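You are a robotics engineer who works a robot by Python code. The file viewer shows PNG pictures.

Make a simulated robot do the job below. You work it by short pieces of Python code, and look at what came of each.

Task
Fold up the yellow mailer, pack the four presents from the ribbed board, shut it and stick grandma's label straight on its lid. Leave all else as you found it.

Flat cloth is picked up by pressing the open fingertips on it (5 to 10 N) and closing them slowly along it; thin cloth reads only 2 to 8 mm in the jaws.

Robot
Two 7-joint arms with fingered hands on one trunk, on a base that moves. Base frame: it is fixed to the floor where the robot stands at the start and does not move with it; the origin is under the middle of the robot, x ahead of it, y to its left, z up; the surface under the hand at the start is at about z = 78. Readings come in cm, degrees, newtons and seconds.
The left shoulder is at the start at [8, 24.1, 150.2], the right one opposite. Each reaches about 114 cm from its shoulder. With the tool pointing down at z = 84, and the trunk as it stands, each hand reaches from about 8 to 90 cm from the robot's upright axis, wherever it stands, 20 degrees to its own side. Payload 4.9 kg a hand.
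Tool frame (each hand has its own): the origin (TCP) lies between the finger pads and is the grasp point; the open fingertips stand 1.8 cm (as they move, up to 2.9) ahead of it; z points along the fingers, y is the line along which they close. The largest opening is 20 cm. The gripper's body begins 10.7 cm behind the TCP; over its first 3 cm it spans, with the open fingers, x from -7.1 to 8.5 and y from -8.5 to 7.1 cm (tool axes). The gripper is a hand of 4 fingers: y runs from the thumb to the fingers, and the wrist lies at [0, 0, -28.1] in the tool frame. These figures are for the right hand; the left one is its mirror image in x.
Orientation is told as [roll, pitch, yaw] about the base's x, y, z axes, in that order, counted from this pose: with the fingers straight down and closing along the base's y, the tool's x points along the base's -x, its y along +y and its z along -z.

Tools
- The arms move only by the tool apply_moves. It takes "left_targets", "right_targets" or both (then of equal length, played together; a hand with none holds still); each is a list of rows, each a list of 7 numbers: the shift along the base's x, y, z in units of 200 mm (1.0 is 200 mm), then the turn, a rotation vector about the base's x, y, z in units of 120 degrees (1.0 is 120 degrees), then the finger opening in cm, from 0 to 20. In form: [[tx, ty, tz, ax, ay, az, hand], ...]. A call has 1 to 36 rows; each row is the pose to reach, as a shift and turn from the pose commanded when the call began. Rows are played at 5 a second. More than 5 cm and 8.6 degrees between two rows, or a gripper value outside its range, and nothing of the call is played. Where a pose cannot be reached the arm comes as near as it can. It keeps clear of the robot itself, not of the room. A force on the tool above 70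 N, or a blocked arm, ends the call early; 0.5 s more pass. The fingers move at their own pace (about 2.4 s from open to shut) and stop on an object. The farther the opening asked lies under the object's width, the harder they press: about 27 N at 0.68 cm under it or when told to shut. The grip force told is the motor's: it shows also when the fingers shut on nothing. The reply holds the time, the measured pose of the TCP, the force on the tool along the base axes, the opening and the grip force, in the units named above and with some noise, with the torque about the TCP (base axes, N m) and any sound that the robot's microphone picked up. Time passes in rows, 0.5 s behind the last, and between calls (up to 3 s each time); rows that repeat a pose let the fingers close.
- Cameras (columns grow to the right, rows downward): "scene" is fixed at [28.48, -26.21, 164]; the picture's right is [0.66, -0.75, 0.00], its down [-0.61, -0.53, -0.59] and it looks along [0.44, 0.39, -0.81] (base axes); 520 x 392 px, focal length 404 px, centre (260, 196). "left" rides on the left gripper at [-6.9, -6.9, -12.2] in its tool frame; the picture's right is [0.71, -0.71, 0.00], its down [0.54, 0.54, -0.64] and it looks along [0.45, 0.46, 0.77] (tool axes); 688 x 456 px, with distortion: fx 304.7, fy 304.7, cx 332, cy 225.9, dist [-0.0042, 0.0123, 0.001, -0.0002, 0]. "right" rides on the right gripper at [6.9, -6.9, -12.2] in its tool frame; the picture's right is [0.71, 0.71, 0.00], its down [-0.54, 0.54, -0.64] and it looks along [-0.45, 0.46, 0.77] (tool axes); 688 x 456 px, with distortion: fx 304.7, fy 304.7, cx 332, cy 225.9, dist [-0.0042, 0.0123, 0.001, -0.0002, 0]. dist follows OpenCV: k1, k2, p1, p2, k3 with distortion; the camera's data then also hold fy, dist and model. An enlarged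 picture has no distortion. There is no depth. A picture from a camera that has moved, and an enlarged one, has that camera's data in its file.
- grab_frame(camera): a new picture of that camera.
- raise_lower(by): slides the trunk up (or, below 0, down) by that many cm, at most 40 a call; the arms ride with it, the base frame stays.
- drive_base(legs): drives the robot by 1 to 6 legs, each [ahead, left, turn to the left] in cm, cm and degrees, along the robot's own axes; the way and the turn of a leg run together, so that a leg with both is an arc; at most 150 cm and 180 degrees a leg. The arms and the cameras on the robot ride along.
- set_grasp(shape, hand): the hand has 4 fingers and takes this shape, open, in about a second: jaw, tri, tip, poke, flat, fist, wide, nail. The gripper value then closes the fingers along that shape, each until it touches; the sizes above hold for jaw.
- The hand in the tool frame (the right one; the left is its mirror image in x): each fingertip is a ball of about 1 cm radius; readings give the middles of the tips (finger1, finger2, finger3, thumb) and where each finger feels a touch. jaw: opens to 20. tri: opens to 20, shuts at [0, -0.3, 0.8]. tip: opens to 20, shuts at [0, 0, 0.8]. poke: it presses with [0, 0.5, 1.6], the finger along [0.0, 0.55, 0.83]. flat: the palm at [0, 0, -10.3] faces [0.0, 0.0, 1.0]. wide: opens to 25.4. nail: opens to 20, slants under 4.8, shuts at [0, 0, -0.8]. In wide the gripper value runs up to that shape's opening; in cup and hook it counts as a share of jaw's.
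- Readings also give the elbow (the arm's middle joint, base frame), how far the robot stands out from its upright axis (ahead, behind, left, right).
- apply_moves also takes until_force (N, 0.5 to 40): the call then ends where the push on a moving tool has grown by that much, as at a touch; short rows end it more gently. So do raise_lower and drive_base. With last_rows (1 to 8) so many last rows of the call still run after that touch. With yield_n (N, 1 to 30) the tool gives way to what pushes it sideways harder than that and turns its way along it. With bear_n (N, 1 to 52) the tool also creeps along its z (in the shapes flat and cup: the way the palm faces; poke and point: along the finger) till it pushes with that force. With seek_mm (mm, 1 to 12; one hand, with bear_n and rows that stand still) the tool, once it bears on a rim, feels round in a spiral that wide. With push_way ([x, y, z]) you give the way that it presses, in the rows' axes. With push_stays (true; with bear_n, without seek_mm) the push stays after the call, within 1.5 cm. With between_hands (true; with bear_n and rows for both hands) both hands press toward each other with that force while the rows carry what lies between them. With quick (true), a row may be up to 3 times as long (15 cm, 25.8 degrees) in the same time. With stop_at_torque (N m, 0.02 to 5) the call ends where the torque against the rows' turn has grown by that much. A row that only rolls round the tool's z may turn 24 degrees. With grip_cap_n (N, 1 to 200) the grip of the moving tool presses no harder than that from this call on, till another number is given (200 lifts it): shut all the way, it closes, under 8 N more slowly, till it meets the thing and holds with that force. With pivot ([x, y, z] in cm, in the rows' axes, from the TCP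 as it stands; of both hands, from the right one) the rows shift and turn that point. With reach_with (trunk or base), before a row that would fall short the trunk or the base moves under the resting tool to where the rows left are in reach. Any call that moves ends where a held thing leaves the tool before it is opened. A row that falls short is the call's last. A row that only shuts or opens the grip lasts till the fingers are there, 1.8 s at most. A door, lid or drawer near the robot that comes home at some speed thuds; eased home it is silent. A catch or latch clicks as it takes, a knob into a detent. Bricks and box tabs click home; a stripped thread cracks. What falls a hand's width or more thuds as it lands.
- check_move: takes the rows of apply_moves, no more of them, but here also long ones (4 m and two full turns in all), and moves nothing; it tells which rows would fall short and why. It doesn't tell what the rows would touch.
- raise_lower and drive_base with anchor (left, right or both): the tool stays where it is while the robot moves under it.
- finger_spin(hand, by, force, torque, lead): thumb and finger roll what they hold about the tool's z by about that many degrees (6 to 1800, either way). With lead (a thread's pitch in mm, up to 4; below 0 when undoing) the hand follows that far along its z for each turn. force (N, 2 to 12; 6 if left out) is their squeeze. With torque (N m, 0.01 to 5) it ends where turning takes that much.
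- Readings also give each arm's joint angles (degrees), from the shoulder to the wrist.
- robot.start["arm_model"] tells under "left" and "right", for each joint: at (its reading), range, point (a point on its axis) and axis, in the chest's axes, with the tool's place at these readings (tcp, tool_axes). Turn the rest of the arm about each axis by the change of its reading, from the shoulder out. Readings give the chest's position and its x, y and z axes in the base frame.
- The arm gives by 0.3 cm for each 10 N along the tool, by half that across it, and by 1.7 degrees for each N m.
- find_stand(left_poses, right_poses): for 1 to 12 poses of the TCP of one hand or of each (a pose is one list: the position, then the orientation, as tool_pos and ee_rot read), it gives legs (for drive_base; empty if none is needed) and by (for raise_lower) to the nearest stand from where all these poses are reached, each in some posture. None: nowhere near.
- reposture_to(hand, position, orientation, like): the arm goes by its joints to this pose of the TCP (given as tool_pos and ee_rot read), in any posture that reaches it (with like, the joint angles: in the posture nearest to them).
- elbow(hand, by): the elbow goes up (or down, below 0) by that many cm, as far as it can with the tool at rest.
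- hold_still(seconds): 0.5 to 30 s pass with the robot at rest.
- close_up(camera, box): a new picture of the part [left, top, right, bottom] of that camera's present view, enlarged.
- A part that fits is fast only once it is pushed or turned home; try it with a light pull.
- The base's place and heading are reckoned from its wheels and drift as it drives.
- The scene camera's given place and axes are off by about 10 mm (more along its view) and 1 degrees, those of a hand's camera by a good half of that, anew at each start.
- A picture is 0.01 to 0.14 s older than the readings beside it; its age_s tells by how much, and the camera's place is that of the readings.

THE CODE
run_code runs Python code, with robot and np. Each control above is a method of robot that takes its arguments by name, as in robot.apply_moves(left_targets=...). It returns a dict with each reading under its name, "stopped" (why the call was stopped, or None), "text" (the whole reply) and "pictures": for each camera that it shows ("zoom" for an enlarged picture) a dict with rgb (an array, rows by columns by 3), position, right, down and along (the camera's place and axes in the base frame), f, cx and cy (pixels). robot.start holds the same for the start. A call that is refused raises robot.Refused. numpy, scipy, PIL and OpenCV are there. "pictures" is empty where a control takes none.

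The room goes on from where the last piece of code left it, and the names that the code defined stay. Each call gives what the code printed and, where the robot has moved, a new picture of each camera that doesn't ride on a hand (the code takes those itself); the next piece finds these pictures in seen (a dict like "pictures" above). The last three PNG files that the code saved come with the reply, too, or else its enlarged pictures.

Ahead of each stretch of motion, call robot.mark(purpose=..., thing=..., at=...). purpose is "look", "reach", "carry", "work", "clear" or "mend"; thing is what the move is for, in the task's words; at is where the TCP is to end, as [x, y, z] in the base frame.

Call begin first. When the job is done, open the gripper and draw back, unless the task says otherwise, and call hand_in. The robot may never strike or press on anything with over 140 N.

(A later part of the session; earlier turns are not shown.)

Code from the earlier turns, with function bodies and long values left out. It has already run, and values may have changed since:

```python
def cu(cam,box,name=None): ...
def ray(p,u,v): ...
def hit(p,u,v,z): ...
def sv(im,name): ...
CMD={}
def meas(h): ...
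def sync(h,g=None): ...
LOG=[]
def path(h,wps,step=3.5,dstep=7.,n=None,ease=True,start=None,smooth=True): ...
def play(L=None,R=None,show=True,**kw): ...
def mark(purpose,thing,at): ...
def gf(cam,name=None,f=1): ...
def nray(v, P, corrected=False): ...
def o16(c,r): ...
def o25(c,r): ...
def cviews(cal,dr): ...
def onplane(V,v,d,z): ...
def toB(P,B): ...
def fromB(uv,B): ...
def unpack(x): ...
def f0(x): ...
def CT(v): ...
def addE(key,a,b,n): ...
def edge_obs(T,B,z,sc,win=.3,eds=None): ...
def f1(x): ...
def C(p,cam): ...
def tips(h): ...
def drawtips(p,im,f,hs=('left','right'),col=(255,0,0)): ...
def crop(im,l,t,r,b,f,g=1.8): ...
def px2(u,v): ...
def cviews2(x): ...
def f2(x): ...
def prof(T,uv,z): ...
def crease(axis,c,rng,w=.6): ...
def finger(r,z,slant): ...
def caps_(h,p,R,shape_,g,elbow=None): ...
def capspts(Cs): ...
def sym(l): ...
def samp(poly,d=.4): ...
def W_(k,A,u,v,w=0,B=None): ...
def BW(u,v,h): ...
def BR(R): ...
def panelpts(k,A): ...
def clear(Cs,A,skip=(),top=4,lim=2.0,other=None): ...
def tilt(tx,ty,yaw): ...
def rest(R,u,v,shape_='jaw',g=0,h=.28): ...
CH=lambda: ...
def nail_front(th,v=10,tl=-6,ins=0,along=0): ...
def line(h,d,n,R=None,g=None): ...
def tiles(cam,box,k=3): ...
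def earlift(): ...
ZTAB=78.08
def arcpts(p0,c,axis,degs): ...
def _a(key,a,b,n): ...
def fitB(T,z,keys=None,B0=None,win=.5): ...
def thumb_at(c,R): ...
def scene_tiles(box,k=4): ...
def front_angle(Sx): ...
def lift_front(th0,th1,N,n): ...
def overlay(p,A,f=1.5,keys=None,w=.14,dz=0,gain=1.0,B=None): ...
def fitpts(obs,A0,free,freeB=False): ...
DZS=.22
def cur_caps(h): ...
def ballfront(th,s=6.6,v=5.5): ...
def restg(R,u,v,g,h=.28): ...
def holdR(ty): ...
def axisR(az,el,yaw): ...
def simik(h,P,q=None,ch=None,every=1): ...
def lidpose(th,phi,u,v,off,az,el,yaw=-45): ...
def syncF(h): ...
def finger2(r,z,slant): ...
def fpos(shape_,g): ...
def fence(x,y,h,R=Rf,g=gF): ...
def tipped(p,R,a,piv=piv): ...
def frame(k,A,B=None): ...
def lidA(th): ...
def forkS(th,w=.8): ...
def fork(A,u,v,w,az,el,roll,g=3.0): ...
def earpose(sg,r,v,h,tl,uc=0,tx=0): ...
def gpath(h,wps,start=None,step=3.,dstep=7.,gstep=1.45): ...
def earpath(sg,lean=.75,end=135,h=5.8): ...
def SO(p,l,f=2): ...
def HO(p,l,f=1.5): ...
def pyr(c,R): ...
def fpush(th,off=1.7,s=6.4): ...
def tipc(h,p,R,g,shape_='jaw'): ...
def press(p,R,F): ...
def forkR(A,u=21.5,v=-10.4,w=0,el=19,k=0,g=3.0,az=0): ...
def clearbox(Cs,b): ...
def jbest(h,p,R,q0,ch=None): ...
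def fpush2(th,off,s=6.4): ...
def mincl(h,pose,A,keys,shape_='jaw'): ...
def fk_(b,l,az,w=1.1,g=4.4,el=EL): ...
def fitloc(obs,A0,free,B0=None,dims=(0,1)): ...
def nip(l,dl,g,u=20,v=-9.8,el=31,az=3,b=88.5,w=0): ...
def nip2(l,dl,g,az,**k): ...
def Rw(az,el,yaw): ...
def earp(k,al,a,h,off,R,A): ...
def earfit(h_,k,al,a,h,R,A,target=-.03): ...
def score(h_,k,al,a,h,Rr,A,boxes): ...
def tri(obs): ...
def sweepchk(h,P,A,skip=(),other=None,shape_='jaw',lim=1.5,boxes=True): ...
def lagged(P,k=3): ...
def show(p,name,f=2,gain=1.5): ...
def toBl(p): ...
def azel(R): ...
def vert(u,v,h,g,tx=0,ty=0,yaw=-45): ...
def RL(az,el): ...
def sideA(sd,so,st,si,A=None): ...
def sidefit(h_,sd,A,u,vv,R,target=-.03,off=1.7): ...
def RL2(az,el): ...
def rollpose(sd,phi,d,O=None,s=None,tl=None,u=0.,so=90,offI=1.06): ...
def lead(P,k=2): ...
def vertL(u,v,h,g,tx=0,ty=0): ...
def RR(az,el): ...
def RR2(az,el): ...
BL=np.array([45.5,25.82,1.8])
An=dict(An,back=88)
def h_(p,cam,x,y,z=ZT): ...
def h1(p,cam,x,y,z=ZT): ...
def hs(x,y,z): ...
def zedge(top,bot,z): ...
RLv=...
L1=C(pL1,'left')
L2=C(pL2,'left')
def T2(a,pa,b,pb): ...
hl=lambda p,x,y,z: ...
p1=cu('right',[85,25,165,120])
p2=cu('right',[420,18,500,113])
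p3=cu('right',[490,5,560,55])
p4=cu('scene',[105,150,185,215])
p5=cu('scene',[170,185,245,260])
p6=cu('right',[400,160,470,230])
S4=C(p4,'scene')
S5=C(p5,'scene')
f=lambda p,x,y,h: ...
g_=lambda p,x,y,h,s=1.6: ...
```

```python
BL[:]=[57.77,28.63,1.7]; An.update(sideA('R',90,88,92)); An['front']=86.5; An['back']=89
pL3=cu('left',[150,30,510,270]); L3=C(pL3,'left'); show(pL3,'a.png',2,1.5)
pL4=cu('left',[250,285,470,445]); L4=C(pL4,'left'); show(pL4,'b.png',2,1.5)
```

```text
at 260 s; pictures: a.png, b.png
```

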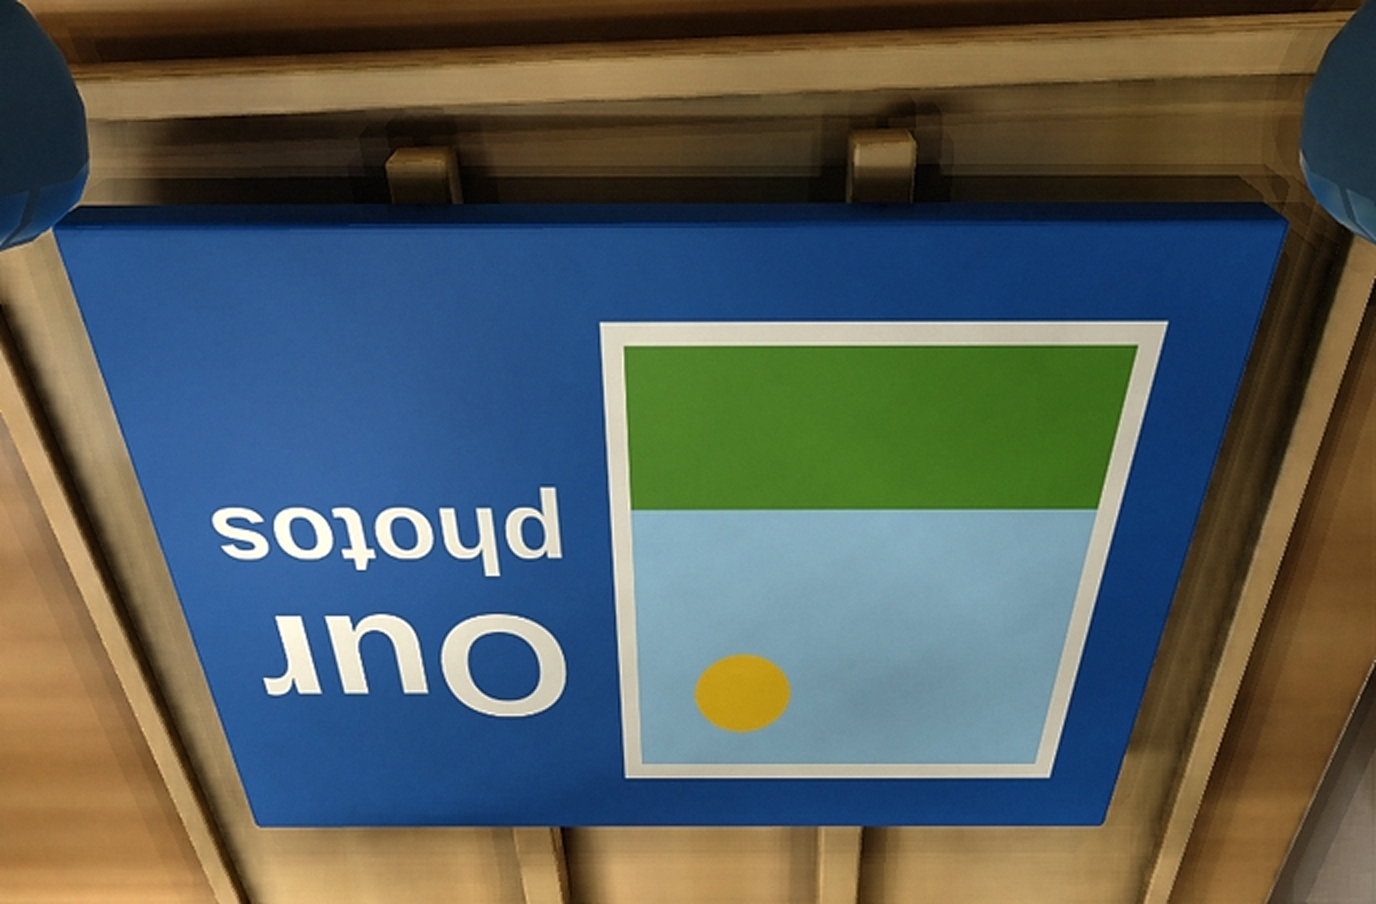

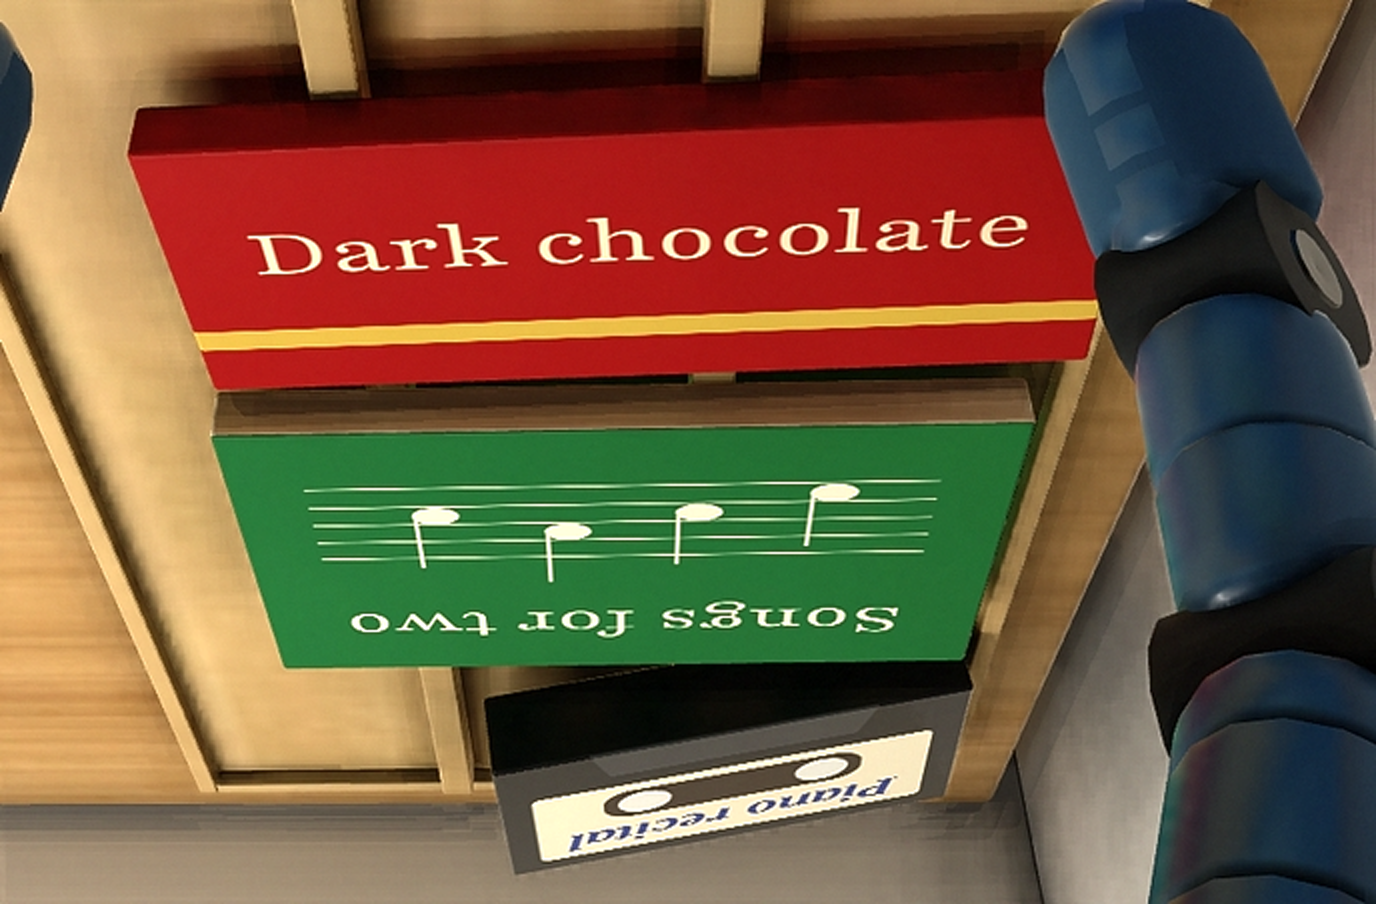

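```python
def TH(a,pa,b,pb): X,e=tri([(a,(pa[0]/2,pa[1]/2),0),(b,(pb[0]/2,pb[1]/2),0)]); return X.round(2).tolist(),e
print('photo',TH(L1,(207,211),L3,(52,229)),TH(L1,(1202,209),L3,(1288,222)),TH(L1,(1056,768),L3,(1104,825)),TH(L1,(309,763),L3,(257,826)))
print('frame',TH(L1,(640,294),L3,(599,322)),TH(L1,(1107,295),L3,(1169,320)),TH(L1,(1009,721),L3,(1050,777)),TH(L1,(636,718),L3,(625,778)))
print('choc',TH(L2,(275,118),L4,(128,155)),TH(L2,(1046,325),L4,(1087,357)),TH(L2,(326,347),L4,(217,389)))
print('song',TH(L2,(318,395),L4,(212,436)),TH(L2,(1000,391),L4,(1035,423)),TH(L2,(940,638),L4,(964,659)),TH(L2,(361,637),L4,(285,667)))
print('cass',TH(L2,(535,733),L4,(496,772)),TH(L2,(946,671),L4,(972,688)),TH(L2,(922,790),L4,(944,797)),TH(L2,(549,845),L4,(514,874)))
print('bottoms',TH(L2,(281,87),L4,(137,109)),TH(L2,(322,366),L4,(219,394)),TH(L2,(996,361),L4,(1029,380)))
for z in (80.35,80.6): print([hl(L3,*q,z).tolist() for q in [(52,229),(1288,222),(1104,825),(257,826)]])
print('rim',[hl(L3,*q,79.0).tolist() for q in [(200,75),(200,115),(1200,32),(1200,77)]])
```

```text
photo ([47.68, 60.57, 82.08], [0.03, 0.03]) ([48.33, 76.08, 79.5], [0.04, 0.04]) ([58.31, 75.45, 80.97], [0.08, 0.08]) ([57.79, 60.33, 81.57], [0.09, 0.09])
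frame ([48.7, 66.9, 82.42], [0.08, 0.08]) ([49.66, 74.83, 79.49], [0.06, 0.06]) ([57.29, 74.32, 80.8], [0.09, 0.09]) ([56.8, 66.84, 81.43], [0.11, 0.11])
choc ([65.17, 62.21, 81.36], [0.11, 0.11]) ([71.35, 77.35, 81.06], [0.11, 0.11]) ([71.97, 62.65, 81.3], [0.08, 0.08])
song ([73.68, 62.35, 81.27], [0.08, 0.08]) ([73.55, 76.84, 81.09], [0.08, 0.08]) ([83.81, 77.19, 81.12], [0.09, 0.09]) ([83.87, 62.66, 81.26], [0.08, 0.08])
cass ([86.58, 67.11, 82.37], [0.04, 0.04]) ([85.66, 77.66, 81.03], [0.08, 0.08]) ([92.36, 78.04, 81.08], [0.1, 0.1]) ([92.71, 67.49, 82.6], [0.1, 0.1])
bottoms ([65.1, 62.23, 80.62], [0.12, 0.12]) ([73.75, 62.35, 80.46], [0.08, 0.08]) ([73.62, 76.93, 80.26], [0.08, 0.08])
[[48.14, 59.64, 80.35], [48.13, 75.64, 80.35], [58.93, 75.67, 80.35], [58.89, 59.62, 80.35]]
[[48.07, 59.77, 80.6], [48.06, 75.52, 80.6], [58.69, 75.55, 80.6], [58.65, 59.75, 80.6]]
rim [[46.62, 61.54, 79.0], [47.09, 61.41, 79.0], [46.21, 74.43, 79.0], [46.71, 74.57, 79.0]]
at 260 s; pictures: none, as the robot has not moved
```

```python
sync('right',8.5); Rr=BR(tilt(0,0,-45))
pq=BW(-0.1,11.95,2.45)
PR=path('right',[(BW(-.3,9.5,11.8),Rr,8),(BW(-.2,11.7,10.2),Rr,7),(BW(-.1,11.95,6.5),Rr,6.5),(pq,Rr,6)],step=3.2)
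sweepchk('right',PR,An,skip=('floor','table'),other=[(*meas('left'),17.6)],lim=1.0)
mark('work','yellow mailer: press left side tabs home',pq)
r=play(None,PR+[(pq,Rr,0)]*7)
```

```text
0 [57.2 34.5 89.8] [ -0.   0. -44.] 8.3 [] 
   1 [57.2 36.7 89.9] [ -0.   0. -44.] 8.1 [] 
   2 [57.2 39.1 89.6] [  0.   0. -43.] 7.6 [] 
   3 [57.2 40.4 87.4] [  0.   0. -43.] 6.9 [] 
   4 [57.3 40.6 84.7] [  0.   0. -43.] 6.5 [] 
   5 [57.3 40.6 82.5] [  0.   0. -43.] 6.2 [] 
   6 [57.3 40.6 80.5] [  0.   0. -43.] 6.0 [] 
t 266.1 stopped: None | left_mean force: [-0.09, 0.02, -0.06] / right_mean force: [-0.14, 0.27, 0.11] / right_touch: [[1.04, -0.04, 0.66], [-0.17, 0.83, 0.71], [-0.78, 0.15, 0.54], [0.3, -0.91, 0.54]] / right joints allow a turn about the tool's z of: [180.0, -170.0]
   L [53.25, 67.96, 84.03] [0.1, 0.0, -134.9] F [0.9, 0.6, -1.0] op 17.69 gf 0.2 q [-21, -7, 37, 97, 4, -91, -61] el [13, 56, 115]
   R [57.42, 40.74, 80.7] [0.3, 0.1, -43.7] F [1.1, 0.0, 0.4] op 1.44 gf 27.0 q [-31, 14, -12, 70, 3, -83, -4] el [27, 13, 118]
at 266 s; pictures: scene
```

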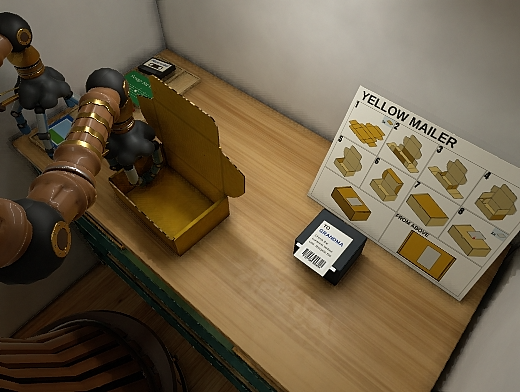

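```python
sync('right',0); pr0=CMD['right'][0].copy(); Rr=BR(tilt(0,0,-45))
Rpark=BR(tilt(0,-50,-45)); ppark=np.array([61.,0.,101.])
PR=[(pr0,Rr,7)]*3+path('right',[(pr0+[0,0,5.5],Rr,7),(BW(-.8,10,11.8),Rr,6),(BW(-2.5,0,14),BR(tilt(0,-10,-45)),3),(BW(-2.5,-16,19),BR(tilt(0,-33,-45)),0),(ppark,Rpark,0)],start=(pr0,Rr,7),step=4.0)
PL=path('left',[(np.array([53.35,67.72,81.9]),RLv,17.6)],n=len(PR))
sweepchk('right',PR,An,skip=('floor','table'),other=PL,lim=1.5)
o=simik('right',PR,every=4)
# flap-work poses for both arms
for h,sg,yw in (('right',-1,-45),('left',1,-135)):
    Rf=BR(tilt(0,sg*55,yw))
    simik(h,[(BW(7.92-yy,sg*(11.2+xx),18),Rf,0) for xx,yy in ((14,0),(8,0),(3,5),(-3,2))],q=o[-1][0] if h=='right' else None)
```

```text
   0 [57.4 40.7 80.7] [  0.   0. -43.] 7.0 [(1.0, 'p2', 'back'), (1.0, 'p2', 'lid'), (1.2, 'm2', 'back')] 
   1 [57.4 40.7 80.7] [  0.   0. -43.] 7.0 [(1.0, 'p2', 'back'), (1.0, 'p2', 'lid'), (1.2, 'm2', 'back')] 
   2 [57.4 40.7 80.7] [  0.   0. -43.] 7.0 [(1.0, 'p2', 'back'), (1.0, 'p2', 'lid'), (1.2, 'm2', 'back')] 
   3 [57.4 40.7 83.4] [  0.   0. -43.] 7.0 [(1.1, 'p2', 'lid'), (1.2, 'm2', 'lid'), (1.4, 'p1', 'dL')] 
   4 [57.4 40.7 86. ] [  0.   0. -43.] 7.0 [(1.0, 'p1', 'dL'), (1.1, 'm1', 'dL'), (1.1, 'p2', 'lid')] 
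   5 [57.  39.7 88.8] [  0.   0. -43.] 6.4 [(1.3, 'd0', 'soL'), (1.3, 'd0', 'stL'), (1.3, 'd1', 'soL')] 
   6 [56.4 37.6 90.3] [  1.   1. -43.] 5.6 [] 
   7 [55.9 34.5 91.1] [  3.   3. -43.] 4.6 [] 
   8 [55.4 30.7 91.6] [  6.   6. -43.] 3.6 [] 
   9 [55.3 27.  92.5] [  9.   9. -43.] 2.7 [] 
   10 [55.3 23.4 93.6] [ 12.  12. -42.] 2.0 [] 
   11 [55.4 19.7 94.7] [ 16.  16. -41.] 1.4 [] 
   12 [55.6 16.2 95.9] [ 20.  19. -40.] 0.7 [] 
   13 [55.7 12.9 97. ] [ 24.  22. -38.] 0.1 [] 
   14 [56.2  9.9 97.9] [ 28.  25. -37.] 0.0 [] 
   15 [57.1  7.1 98.8] [ 31.  27. -36.] 0.0 [] 
   16 [58.3  4.6 99.6] [ 34.  29. -34.] 0.0 [] 
   17 [ 59.6   2.2 100.3] [ 37.  31. -33.] 0.0 [] 
   18 [ 61.  -0. 101.] [ 40.  33. -31.] 0.0 [] 
   0 [57.4 40.7 80.7] [-31  15 -12  68   3 -83  -4] 0.0 [ 28.  14. 118.]
   4 [57.4 40.7 86. ] [-31  13 -12  77   3 -91  -4] 0.0 [ 27.  13. 118.]
   8 [55.4 30.7 91.6] [-23   1  -5 100   7 -97 -17] 0.0 [ 19.   7. 116.]
   12 [55.6 16.2 95.9] [  -9   -6   10  109   29 -103  -41] 0.0 [ 15.   4. 115.]
   16 [58.3  4.6 99.6] [  41    4  -18   98   45 -115  -55] 0.0 [ 21.   1. 116.]
   18 [ 61.  -0. 101.] [  55   12  -30   88   55 -115  -56] 0.0 [ 24.  -4. 117.]
   0 [66.4  3.7 96.1] [  46   18  -30   71   61 -104  -60] 0.0 [ 28.  -6. 119.]
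   1 [66.3  9.7 96.1] [  44   14  -32   75   61 -101  -55] 0.0 [ 27.  -4. 118.]
   2 [61.1 14.5 96.1] [  45    5  -32   86   56 -103  -54] 0.0 [ 22.   1. 116.]
   3 [63.9 20.6 96.1] [ 39   7 -35  84  59 -95 -49] 0.0 [ 23.   1. 116.]
   3 [63.9 20.6 96.1] [ 39   7 -35  84  59 -95 -49] 0.0 [ 23.   1. 116.]
   0 [64.9 54.1 96.1] [  -7   16   44   76   38 -115  -68] 0.0 [ 30.  54. 118.]
   1 [65.1 48.1 96.1] [ -14   12   42   80   44 -110  -61] 0.0 [ 28.  53. 117.]
   2 [60.3 42.9 96.1] [ -20    1   37   89   53 -103  -53] 0.0 [ 20.  54. 116.]
   3 [63.4 37.  96.1] [-24   4  34  87  52 -98 -50] 0.0 [ 22.  53. 116.]
   3 [63.4 37.  96.1] [-24   4  34  87  52 -98 -50] 0.0 [ 22.  53. 116.]
at 266 s; pictures: none, as the robot has not moved
```

```python
Rpark=BR(tilt(0,-60,-45)); ppark=np.array([54.,2.,98.])
PR=[(pr0,Rr,7)]*3+path('right',[(pr0+[0,0,5.5],Rr,7),(BW(-.8,10,11.8),Rr,6),(BW(-2.5,0,13.5),BR(tilt(0,-14,-45)),3),(BW(-3.5,-14,16.5),BR(tilt(0,-40,-45)),0),(ppark,Rpark,0)],start=(pr0,Rr,7),step=4.0)
PL=path('left',[(np.array([53.35,67.72,81.9]),RLv,17.6)],n=len(PR))
o=simik('right',PR,every=6)
print(min(min([c[0] for c in clear(caps_('right',p,R,'jaw',g),An,skip=('floor','table'),lim=3)] or [9]) for p,R,g in PR[5:]))
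mark('clear','yellow mailer left side; left hand reaches the photo book',ppark)
r=play(PL,PR)
pl=gf('left'); show(pl,'a.png',1.5,1.5); pr=gf('right'); show(pr,'b.png',1.5,1.5)
```

```text
0 [57.4 40.7 80.7] [-31  15 -12  68   3 -83  -4] 0.0 [ 28.  14. 118.]
   6 [56.4 37.5 90.3] [-28   9 -10  89   3 -97  -8] 0.0 [ 24.  11. 117.]
   12 [54.8 16.2 94.2] [  -7   -7   13  104   39 -101  -47] 0.0 [ 14.   4. 115.]
   17 [54.  2. 98.] [ -76  -16   94   87   74 -106  -57] 0.0 [ 16.  -8. 117.]
1.4
t 274.2 stopped: None | left joints allow a turn about the tool's z of: [110.0, -230.0] / right joints allow a turn about the tool's z of: [230.0, -110.0]
   L [53.45, 67.62, 82.01] [0.0, 0.0, -134.9] F [-0.2, 0.1, 0.2] op 17.69 gf 0.0 q [-21, -7, 37, 94, 4, -88, -61] el [14, 56, 116]
   R [54.12, 1.72, 97.95] [50.7, 37.5, -24.9] F [0.1, 0.1, 0.0] op 0.0 gf 27.1 q [-78, -32, 77, 88, 92, -89, -55] el [14, -18, 122]
at 274 s; pictures: scene, a.png, b.png
```

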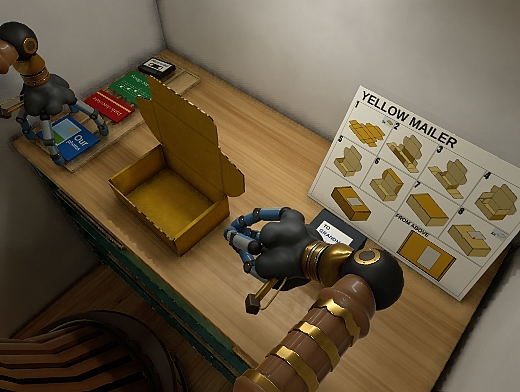

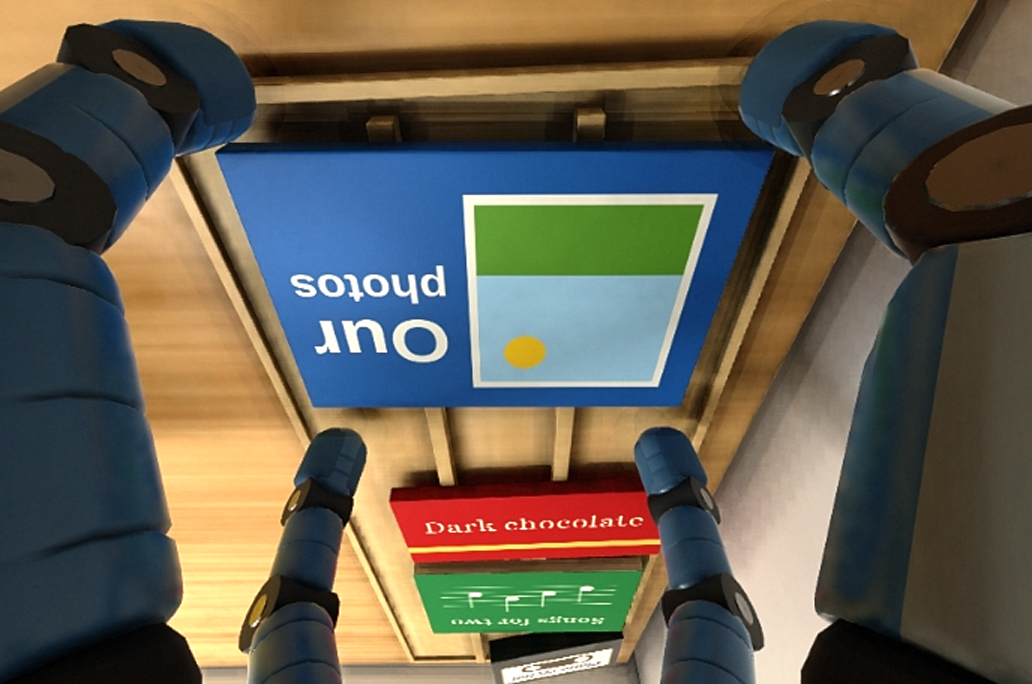

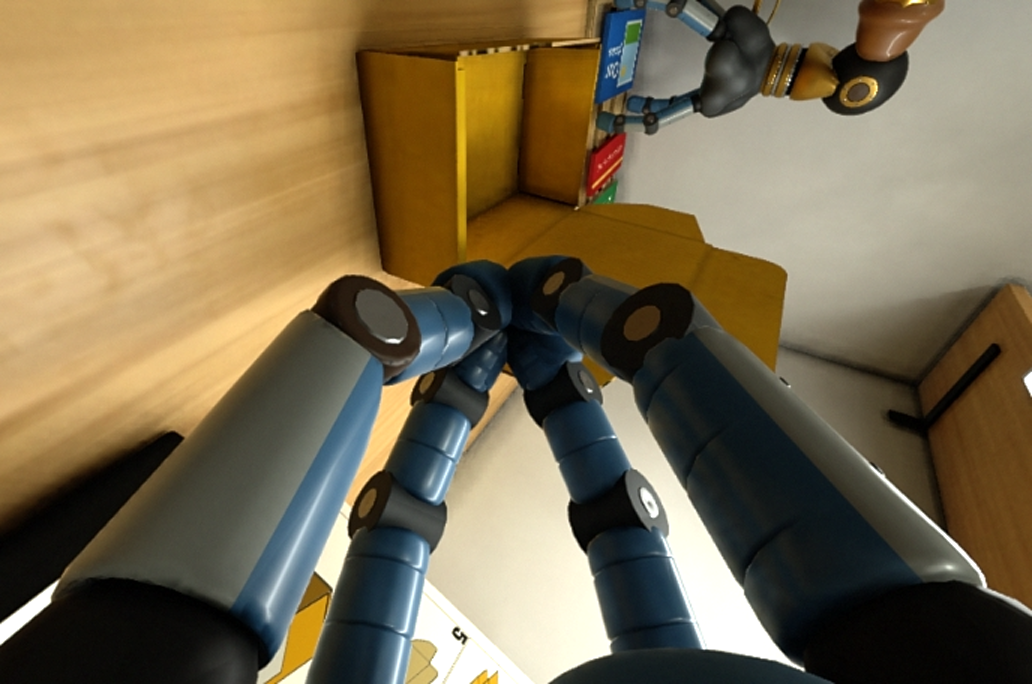

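```python
PRc=C(pr,'right'); o_,d_=ray(PRc,925/1.5,425/1.5); t=(102.3-o_[0])/d_[0]; print('shelf bracket at',(o_+t*d_).round(1))
sync('left',17.6); p0=CMD['left'][0].copy(); tg=np.array([53.35,67.72,80.4])
mark('reach','photo book (present)',tg+[0,0,.5])
P=[(p0+(tg-p0)*s,RLv,17.6) for s in (.25,.42,.55,.66,.76,.85,.93,1)]
r=play(P,None,until_force=2.5)
```

```text
shelf bracket at [102.3  72.  140.9]
t 275.8 stopped: stopped in row 6 (left hand): the force on the tool changed by as much as was asked; the commanded pose now lies on the row's line, as far along as the tool got | left joints allow a turn about the tool's z of: [110.0, -230.0] / stopped in row 6 (left hand): the force on the tool changed by as much as was asked; the commanded pose now lies on the row's line, as far along as the tool got
   L [53.23, 67.97, 80.96] [0.0, 0.0, -134.9] F [-0.3, -0.5, -1.3] op 17.66 gf 0.1 q [-21, -7, 37, 92, 4, -87, -61] el [14, 56, 116]
   R [54.13, 1.76, 97.95] [50.7, 37.5, -24.9] F [-0.1, -0.1, -0.1] op 0.0 gf 26.9 q [-78, -32, 77, 88, 92, -89, -55] el [14, -18, 122]
at 276 s; pictures: scene
```

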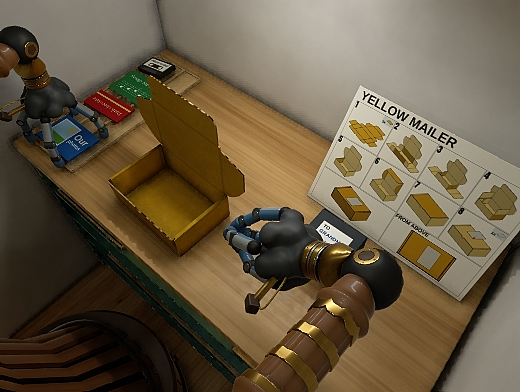

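```python
p0=CMD['left'][0].copy()
r=play([(p0,RLv,0)]*3,None,grip_cap_n=12)
print(r['left_fingertips'])
pl=gf('left'); show(pl,'a.png',1.5,1.5); p=cu('scene',[5,95,125,185]); show(p,'b.png',1.5,1.6)
```

```text
t 276.9 stopped: None | left_mean force: [0.08, -0.26, 1.03] / left_touch: [[-8.53, 0.13, 1.29], [-0.47, 7.84, 0.81], [7.76, -0.62, 0.8], [0.59, -8.31, 0.69]] / right_mean force: [-0.57, 0.08, -0.09] / left joints allow a turn about the tool's z of: [110.0, -230.0]
   L [53.23, 67.93, 81.01] [-0.1, -0.3, -135.0] F [0.2, -1.0, 1.2] op 15.39 gf 0.3 q [-21, -6, 37, 92, 4, -87, -62] el [14, 56, 116]
   R [54.11, 1.73, 97.94] [50.7, 37.5, -24.9] F [-0.2, -0.3, 0.2] op 0.0 gf 27.2 q [-78, -32, 77, 88, 92, -89, -55] el [14, -18, 122]
[[-8.63, -0.11, 0.83], [0.09, 8.43, 0.83], [8.43, 0.05, 0.81], [0.06, -8.91, 0.72]]
at 277 s; pictures: scene, a.png, b.png
```

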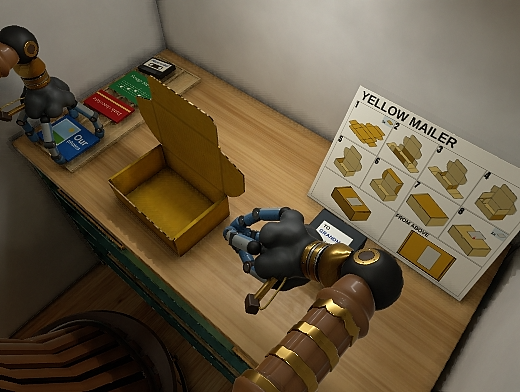

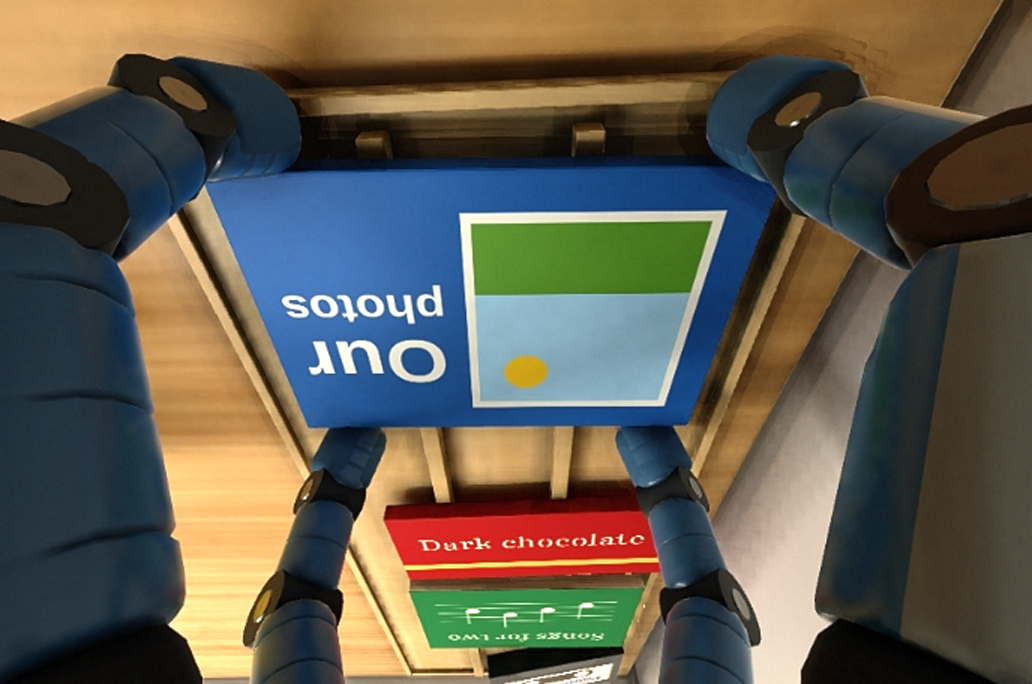

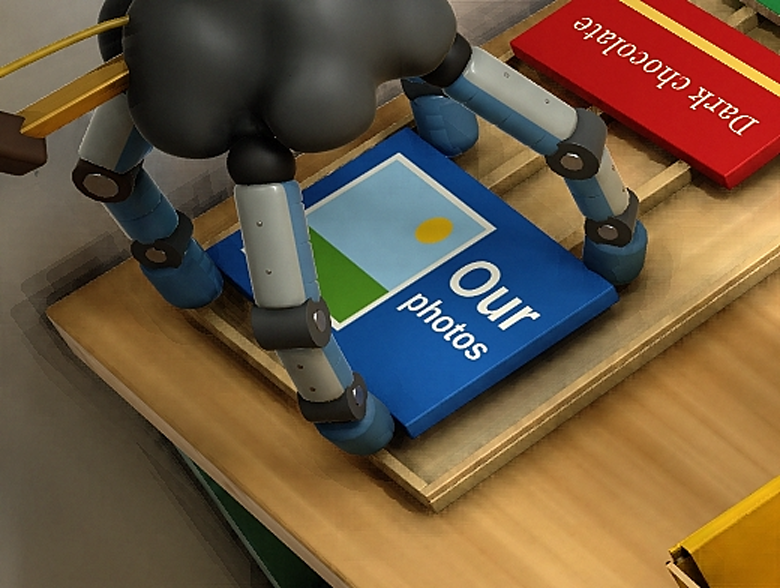

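```python
p0=CMD['left'][0].copy()
mark('carry','photo book into the mailer',BW(0,0,2.2))
r=play([(p0,RLv,0)]*2+[(p0+[0,0,z],RLv,0) for z in (.3,.9,1.8,2.8)],None)
print(r['left_fingertips'])
pl=gf('left'); show(pl,'a.png',1.5,1.5); p=cu('scene',[5,85,125,175]); show(p,'b.png',1.5,1.6)
pS6=cu('scene',[95,70,265,270]); show(pS6,'c.png',2,1.6)
```

```text
t 278.6 stopped: None | left_touch: [[-7.8, 0.25, 0.8], [-0.11, 7.31, 0.87], [7.57, -0.32, 0.8], [0.49, -8.14, 0.67]] / left joints allow a turn about the tool's z of: [110.0, -230.0]
   L [53.07, 67.77, 83.83] [0.1, 0.1, -135.0] F [0.0, 0.5, -0.2] op 14.34 gf 12.1 q [-21, -7, 36, 97, 4, -91, -61] el [13, 56, 115]
   R [54.11, 1.74, 97.95] [50.7, 37.5, -24.9] F [-0.7, -0.4, -1.0] op 0.0 gf 27.4 q [-78, -32, 77, 88, 92, -89, -55] el [14, -18, 122]
[[-8.27, -0.39, 0.75], [0.41, 7.83, 0.75], [8.03, 0.21, 0.81], [0.01, -8.47, 0.71]]
at 279 s; pictures: scene, a.png, b.png, c.png
```

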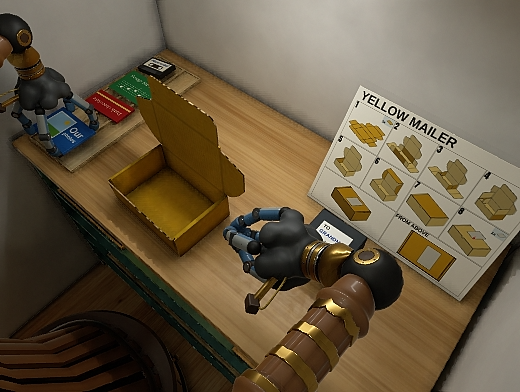

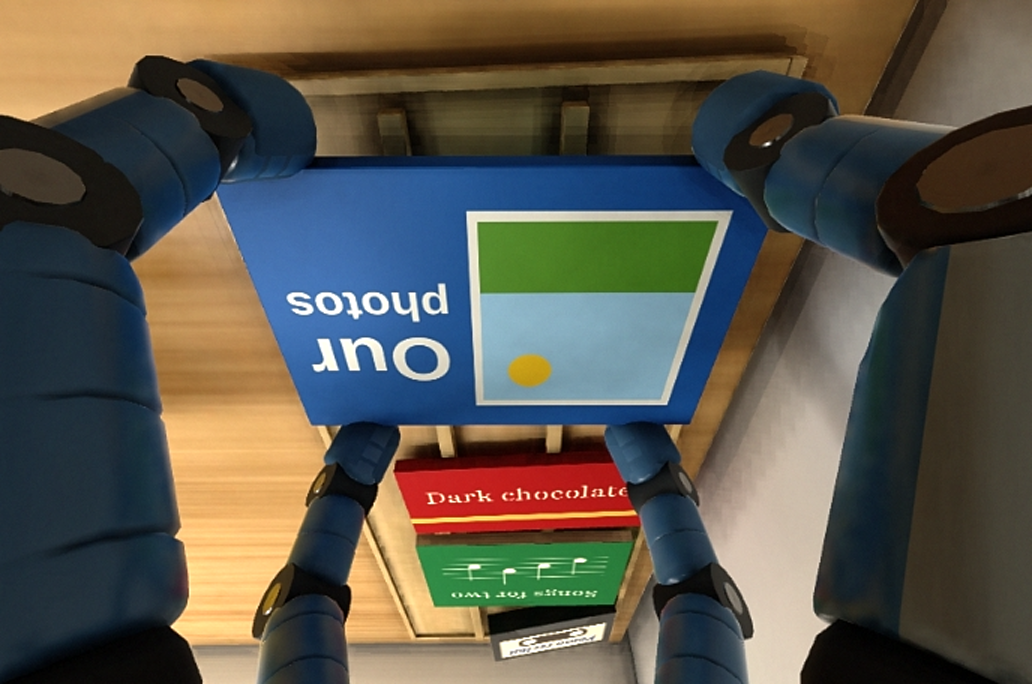

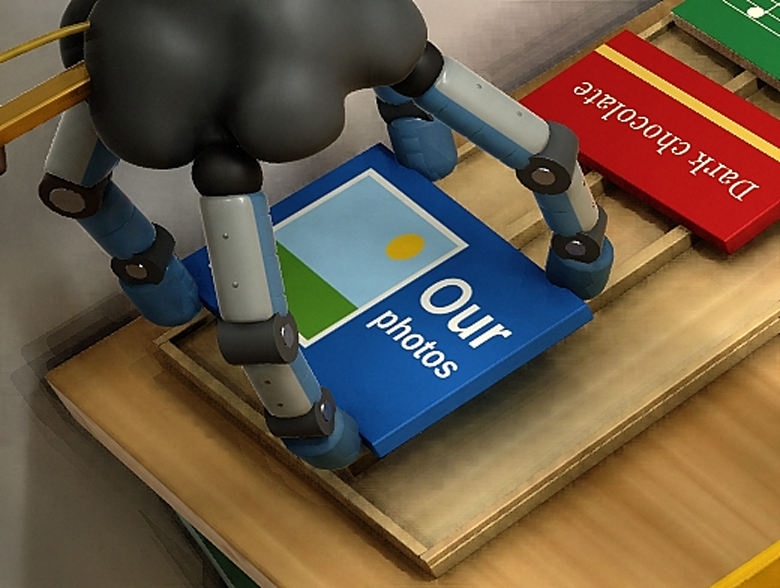

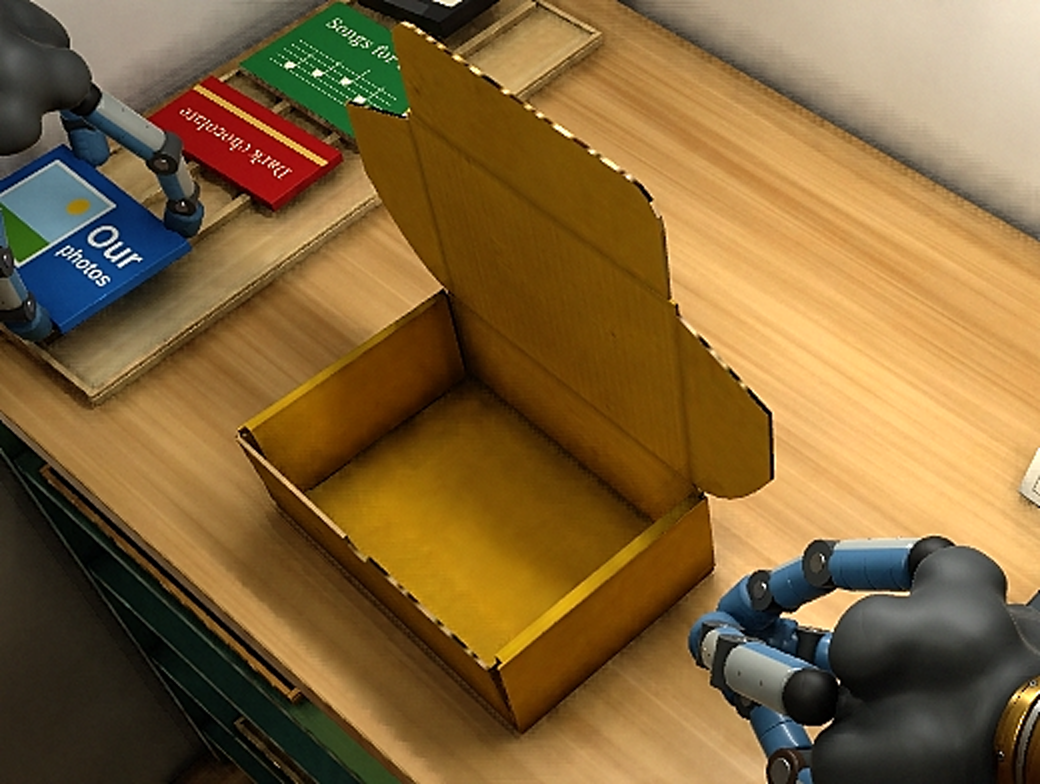

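```python
S6=C(pS6,'scene')
obs=[(S6,(520/2,731/2),'floor',(-7.92,-12.4,-.14),DZS),(S6,(714/2,571/2),'floor',(7.92,-12.4,-.14),DZS),
     (S6,(465/2,373/2),'floor',(7.78,11.47,.14),DZS),
     (S6,(238/2,438/2),'front',(-15.7,12.02,0),DZS),(S6,(494/2,668/2),'front',(-15.7,-12.02,0),DZS),
     (S6,(349/2,102/2),'dL',(28.1,18.1,0),DZS),(S6,(772/2,412/2),'dR',(28.1,-18.1,0),DZS),(S6,(773/2,478/2),'dR',(22.6,-18.1,0),DZS),
     (S6,(678/2,316/2),'lid',(30.55,-11.2,0),DZS),(S6,(408/2,118/2),'lid',(30.55,11.2,0),DZS),(S6,(448/2,292/2),'back',(15.76,11.5,0),DZS),(S6,(700/2,492/2),'back',(15.76,-11.5,0),DZS)]
res=fitpts(obs,An,['front','back','lid'],freeB=True); print(res)
```

```text
{'front': np.float64(88.3), 'back': np.float64(88.2), 'lid': np.float64(-0.0), 'efR': 92, 'dR': 1, 'dL': 2, 'ebR': 90, 'ebL': 90, 'efL': 90, 'soL': 90, 'stL': 88, 'siL': 92, 'soR': 90, 'stR': 88, 'siR': 92} [56.85 28.63 -1.95] res 0.36
({'front': np.float64(88.3), 'back': np.float64(88.2), 'lid': np.float64(-0.0), 'efR': 92, 'dR': 1, 'dL': 2, 'ebR': 90, 'ebL': 90, 'efL': 90, 'soL': 90, 'stL': 88, 'siL': 92, 'soR': 90, 'stR': 88, 'siR': 92}, array([56.85429959, 28.62908324, -1.94710285]))
at 279 s; pictures: none, as the robot has not moved
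```

```python
An.update({k:float(res[0][k]) for k in ('front','back','lid')}); BL[:]=res[1]
sv(overlay(S6,An,2,dz=DZS,gain=1.6,w=0),'a.png')
pR6=cu('right',[220,10,540,230]); R6=C(pR6,'right'); sv(overlay(R6,An,2,gain=1.6,w=0),'b.png')
```

```text
at 279 s; pictures: a.png, b.png
```

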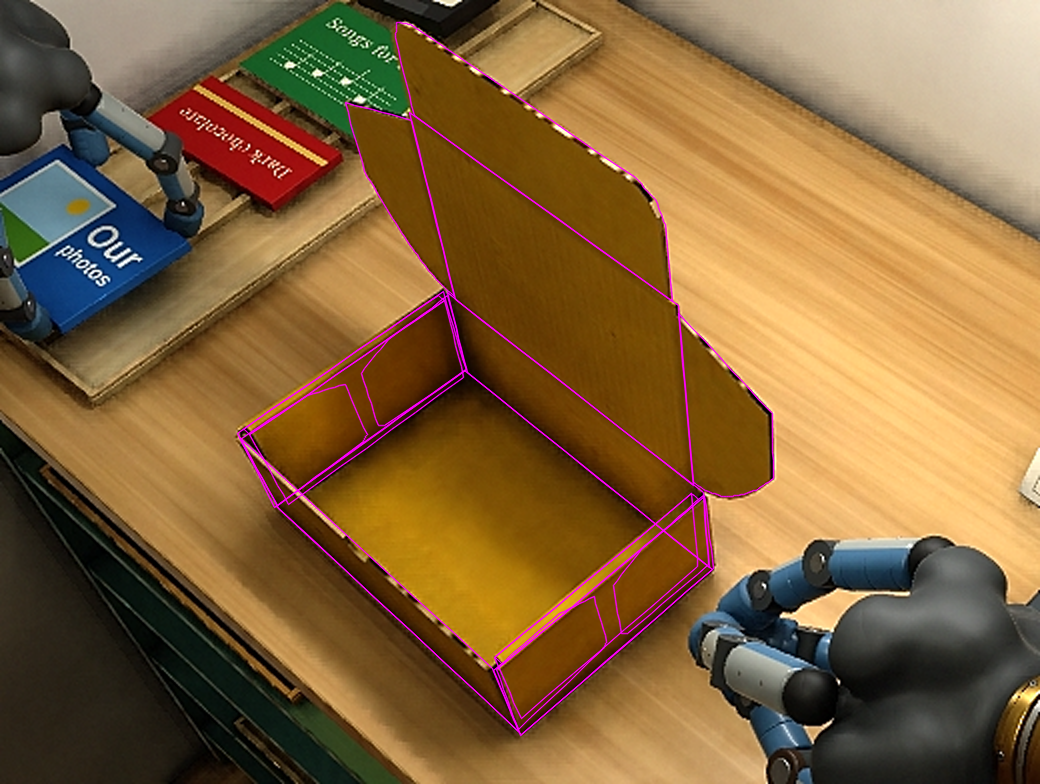

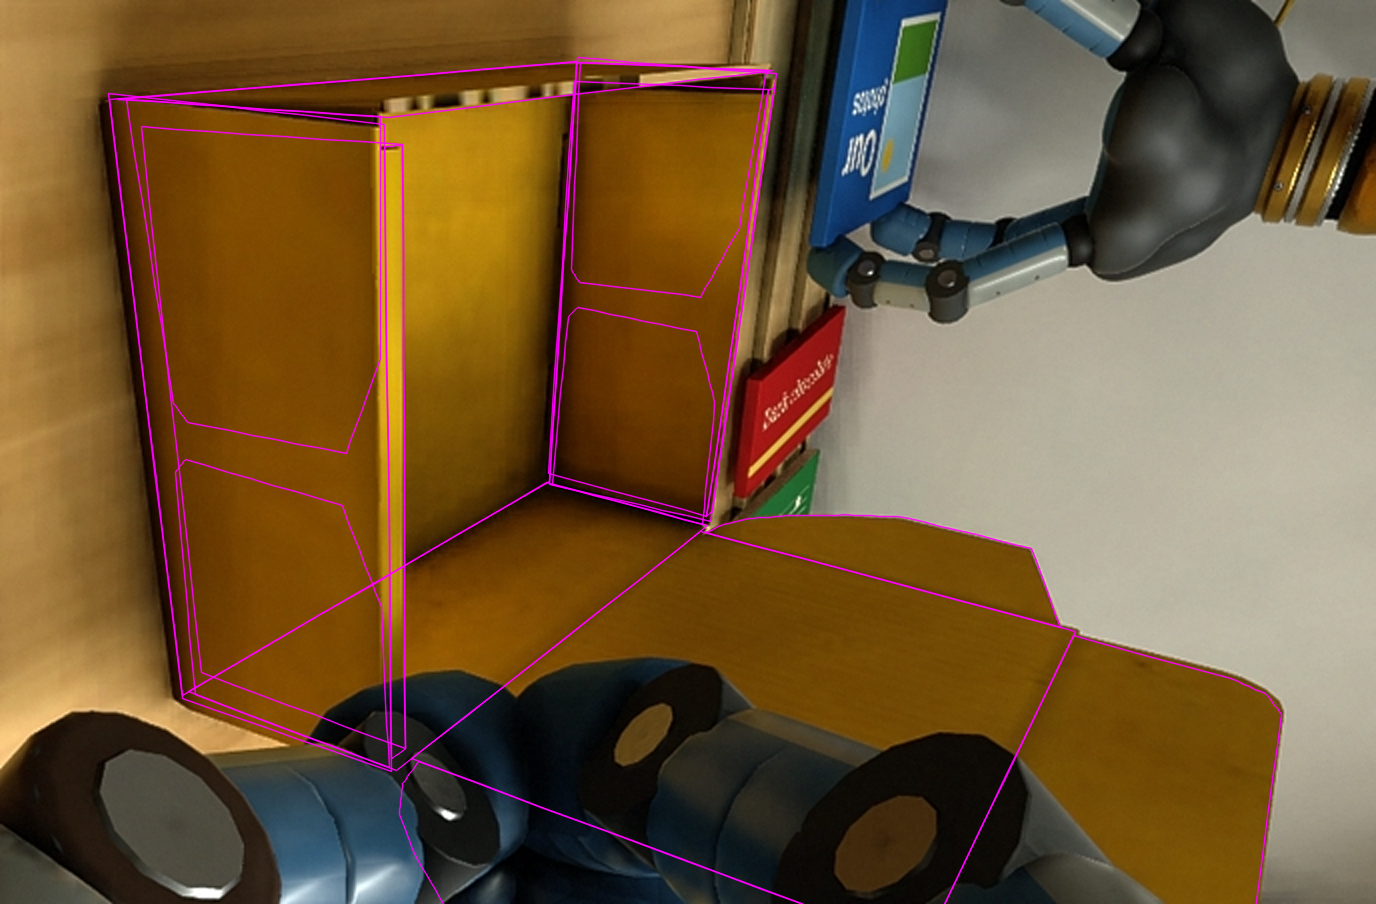

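```python
An['front']=86.5
RLb=BR(RLv)
P=path('left',[(np.array([53.4,63,88.3]),RLv,0),(BW(-1.6,20,12.2),RLb,0),(BW(-1.0,5,12.2),RLb,0),(BW(-.6,0.6,10.6),RLb,0),(BW(-.25,0,7),RLb,0),(BW(-.12,0,3.4),RLb,0)],step=3.4)
P+=[(BW(-.12,0,2.5),RLb,0),(BW(-.12,0,2.1),RLb,0)]
sweepchk('left',[(p,R,14.5) for p,R,g in P],An,skip=('floor','table'),lim=1.2)
o=simik('left',P,every=5)
```

```text
0 [53.3 66.5 85.6] [   0.    0. -135.] 14.5 [] 
   1 [53.3 64.8 87.3] [   0.    0. -135.] 14.5 [] 
   2 [53.4 63.  88.3] [   0.    0. -135.] 14.5 [] 
   3 [53.7 60.8 88.9] [   0.    0. -135.] 14.5 [] 
   4 [54.2 58.2 89.4] [   0.    0. -136.] 14.5 [] 
   5 [54.9 55.3 89.8] [   0.    0. -136.] 14.5 [] 
   6 [55.6 52.3 90.1] [   0.    0. -136.] 14.5 [] 
   7 [55.9 49.1 90.3] [   0.    0. -137.] 14.5 [] 
   8 [56.  45.9 90.3] [   0.    0. -137.] 14.5 [] 
   9 [56.  42.7 90.3] [   0.    0. -137.] 14.5 [] 
   10 [56.  39.5 90.3] [   0.    0. -137.] 14.5 [] 
   11 [56.  36.5 90.3] [   0.    0. -137.] 14.5 [] 
   12 [56.  33.7 90.3] [   0.    0. -137.] 14.5 [] 
   13 [56.1 30.7 89.7] [   0.    0. -137.] 14.5 [] 
   14 [56.3 29.1 88.4] [   0.    0. -137.] 14.5 [(1.0, 'p1', 'lid'), (1.0, 'p2', 'lid'), (1.1, 'm1', 'lid')] 
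   15 [56.5 28.7 86. ] [   0.    0. -137.] 14.5 [(0.6, 'p1', 'lid'), (0.6, 'p2', 'lid'), (0.8, 'm1', 'lid')] 
   16 [56.7 28.6 83.7] [   0.    0. -137.] 14.5 [(0.5, 'p1', 'lid'), (0.5, 'p2', 'lid'), (0.6, 'm1', 'lid')] 
   17 [56.7 28.6 81.5] [   0.    0. -137.] 14.5 [(0.3, 'p1', 'lid'), (0.3, 'p2', 'lid'), (0.5, 'm1', 'lid')] 
   18 [56.7 28.6 80.6] [   0.    0. -137.] 14.5 [(0.3, 'p1', 'lid'), (0.3, 'p2', 'lid'), (0.4, 'm1', 'lid')] 
   19 [56.7 28.6 80.2] [   0.    0. -137.] 14.5 [(0.3, 'p0', 'front'), (0.3, 'p1', 'back'), (0.3, 'p1', 'lid')] 
   0 [53.3 66.5 85.6] [-21  -8  36  99   5 -93 -59] 0.0 [ 13.  56. 115.]
   5 [54.9 55.3 89.8] [-26  -8  27 106   4 -99 -46] 0.0 [ 13.  55. 115.]
   10 [56.  39.5 90.3] [ -35   -3   16  103    1 -100  -28] 0.0 [ 17.  53. 115.]
   15 [56.5 28.7 86. ] [-40   3  11  90   0 -93 -18] 0.0 [ 20.  49. 116.]
   19 [56.7 28.6 80.2] [-40   4  11  80  -1 -85 -18] 0.0 [ 21.  48. 116.]
at 279 s; pictures: none, as the robot has not moved
```

```python
r=play(P,None)
pl=gf('left'); show(pl,'a.png',1.5,2.2); p=cu('right',[220,10,540,230]); show(p,'b.png',1.5,1.8)
```

```text
t 282.9 stopped: None | left_touch: [[-7.83, 0.24, 0.82], [-0.22, 7.37, 0.87], [7.63, -0.31, 1.06], [0.51, -8.14, 0.75]] / left joints allow a turn about the tool's z of: [150.0, -190.0]
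   L [57.02, 28.42, 80.19] [-0.1, -0.1, -137.0] F [-0.3, -0.1, 2.8] op 14.36 gf 11.9 q [-37, 5, 7, 80, 0, -85, -18] el [21, 49, 116]
   R [54.1, 1.72, 97.95] [50.7, 37.5, -24.9] F [-0.3, 0.1, 0.0] op 0.0 gf 27.4 q [-78, -32, 77, 88, 92, -89, -55] el [14, -18, 122]
at 283 s; pictures: scene, a.png, b.png
```

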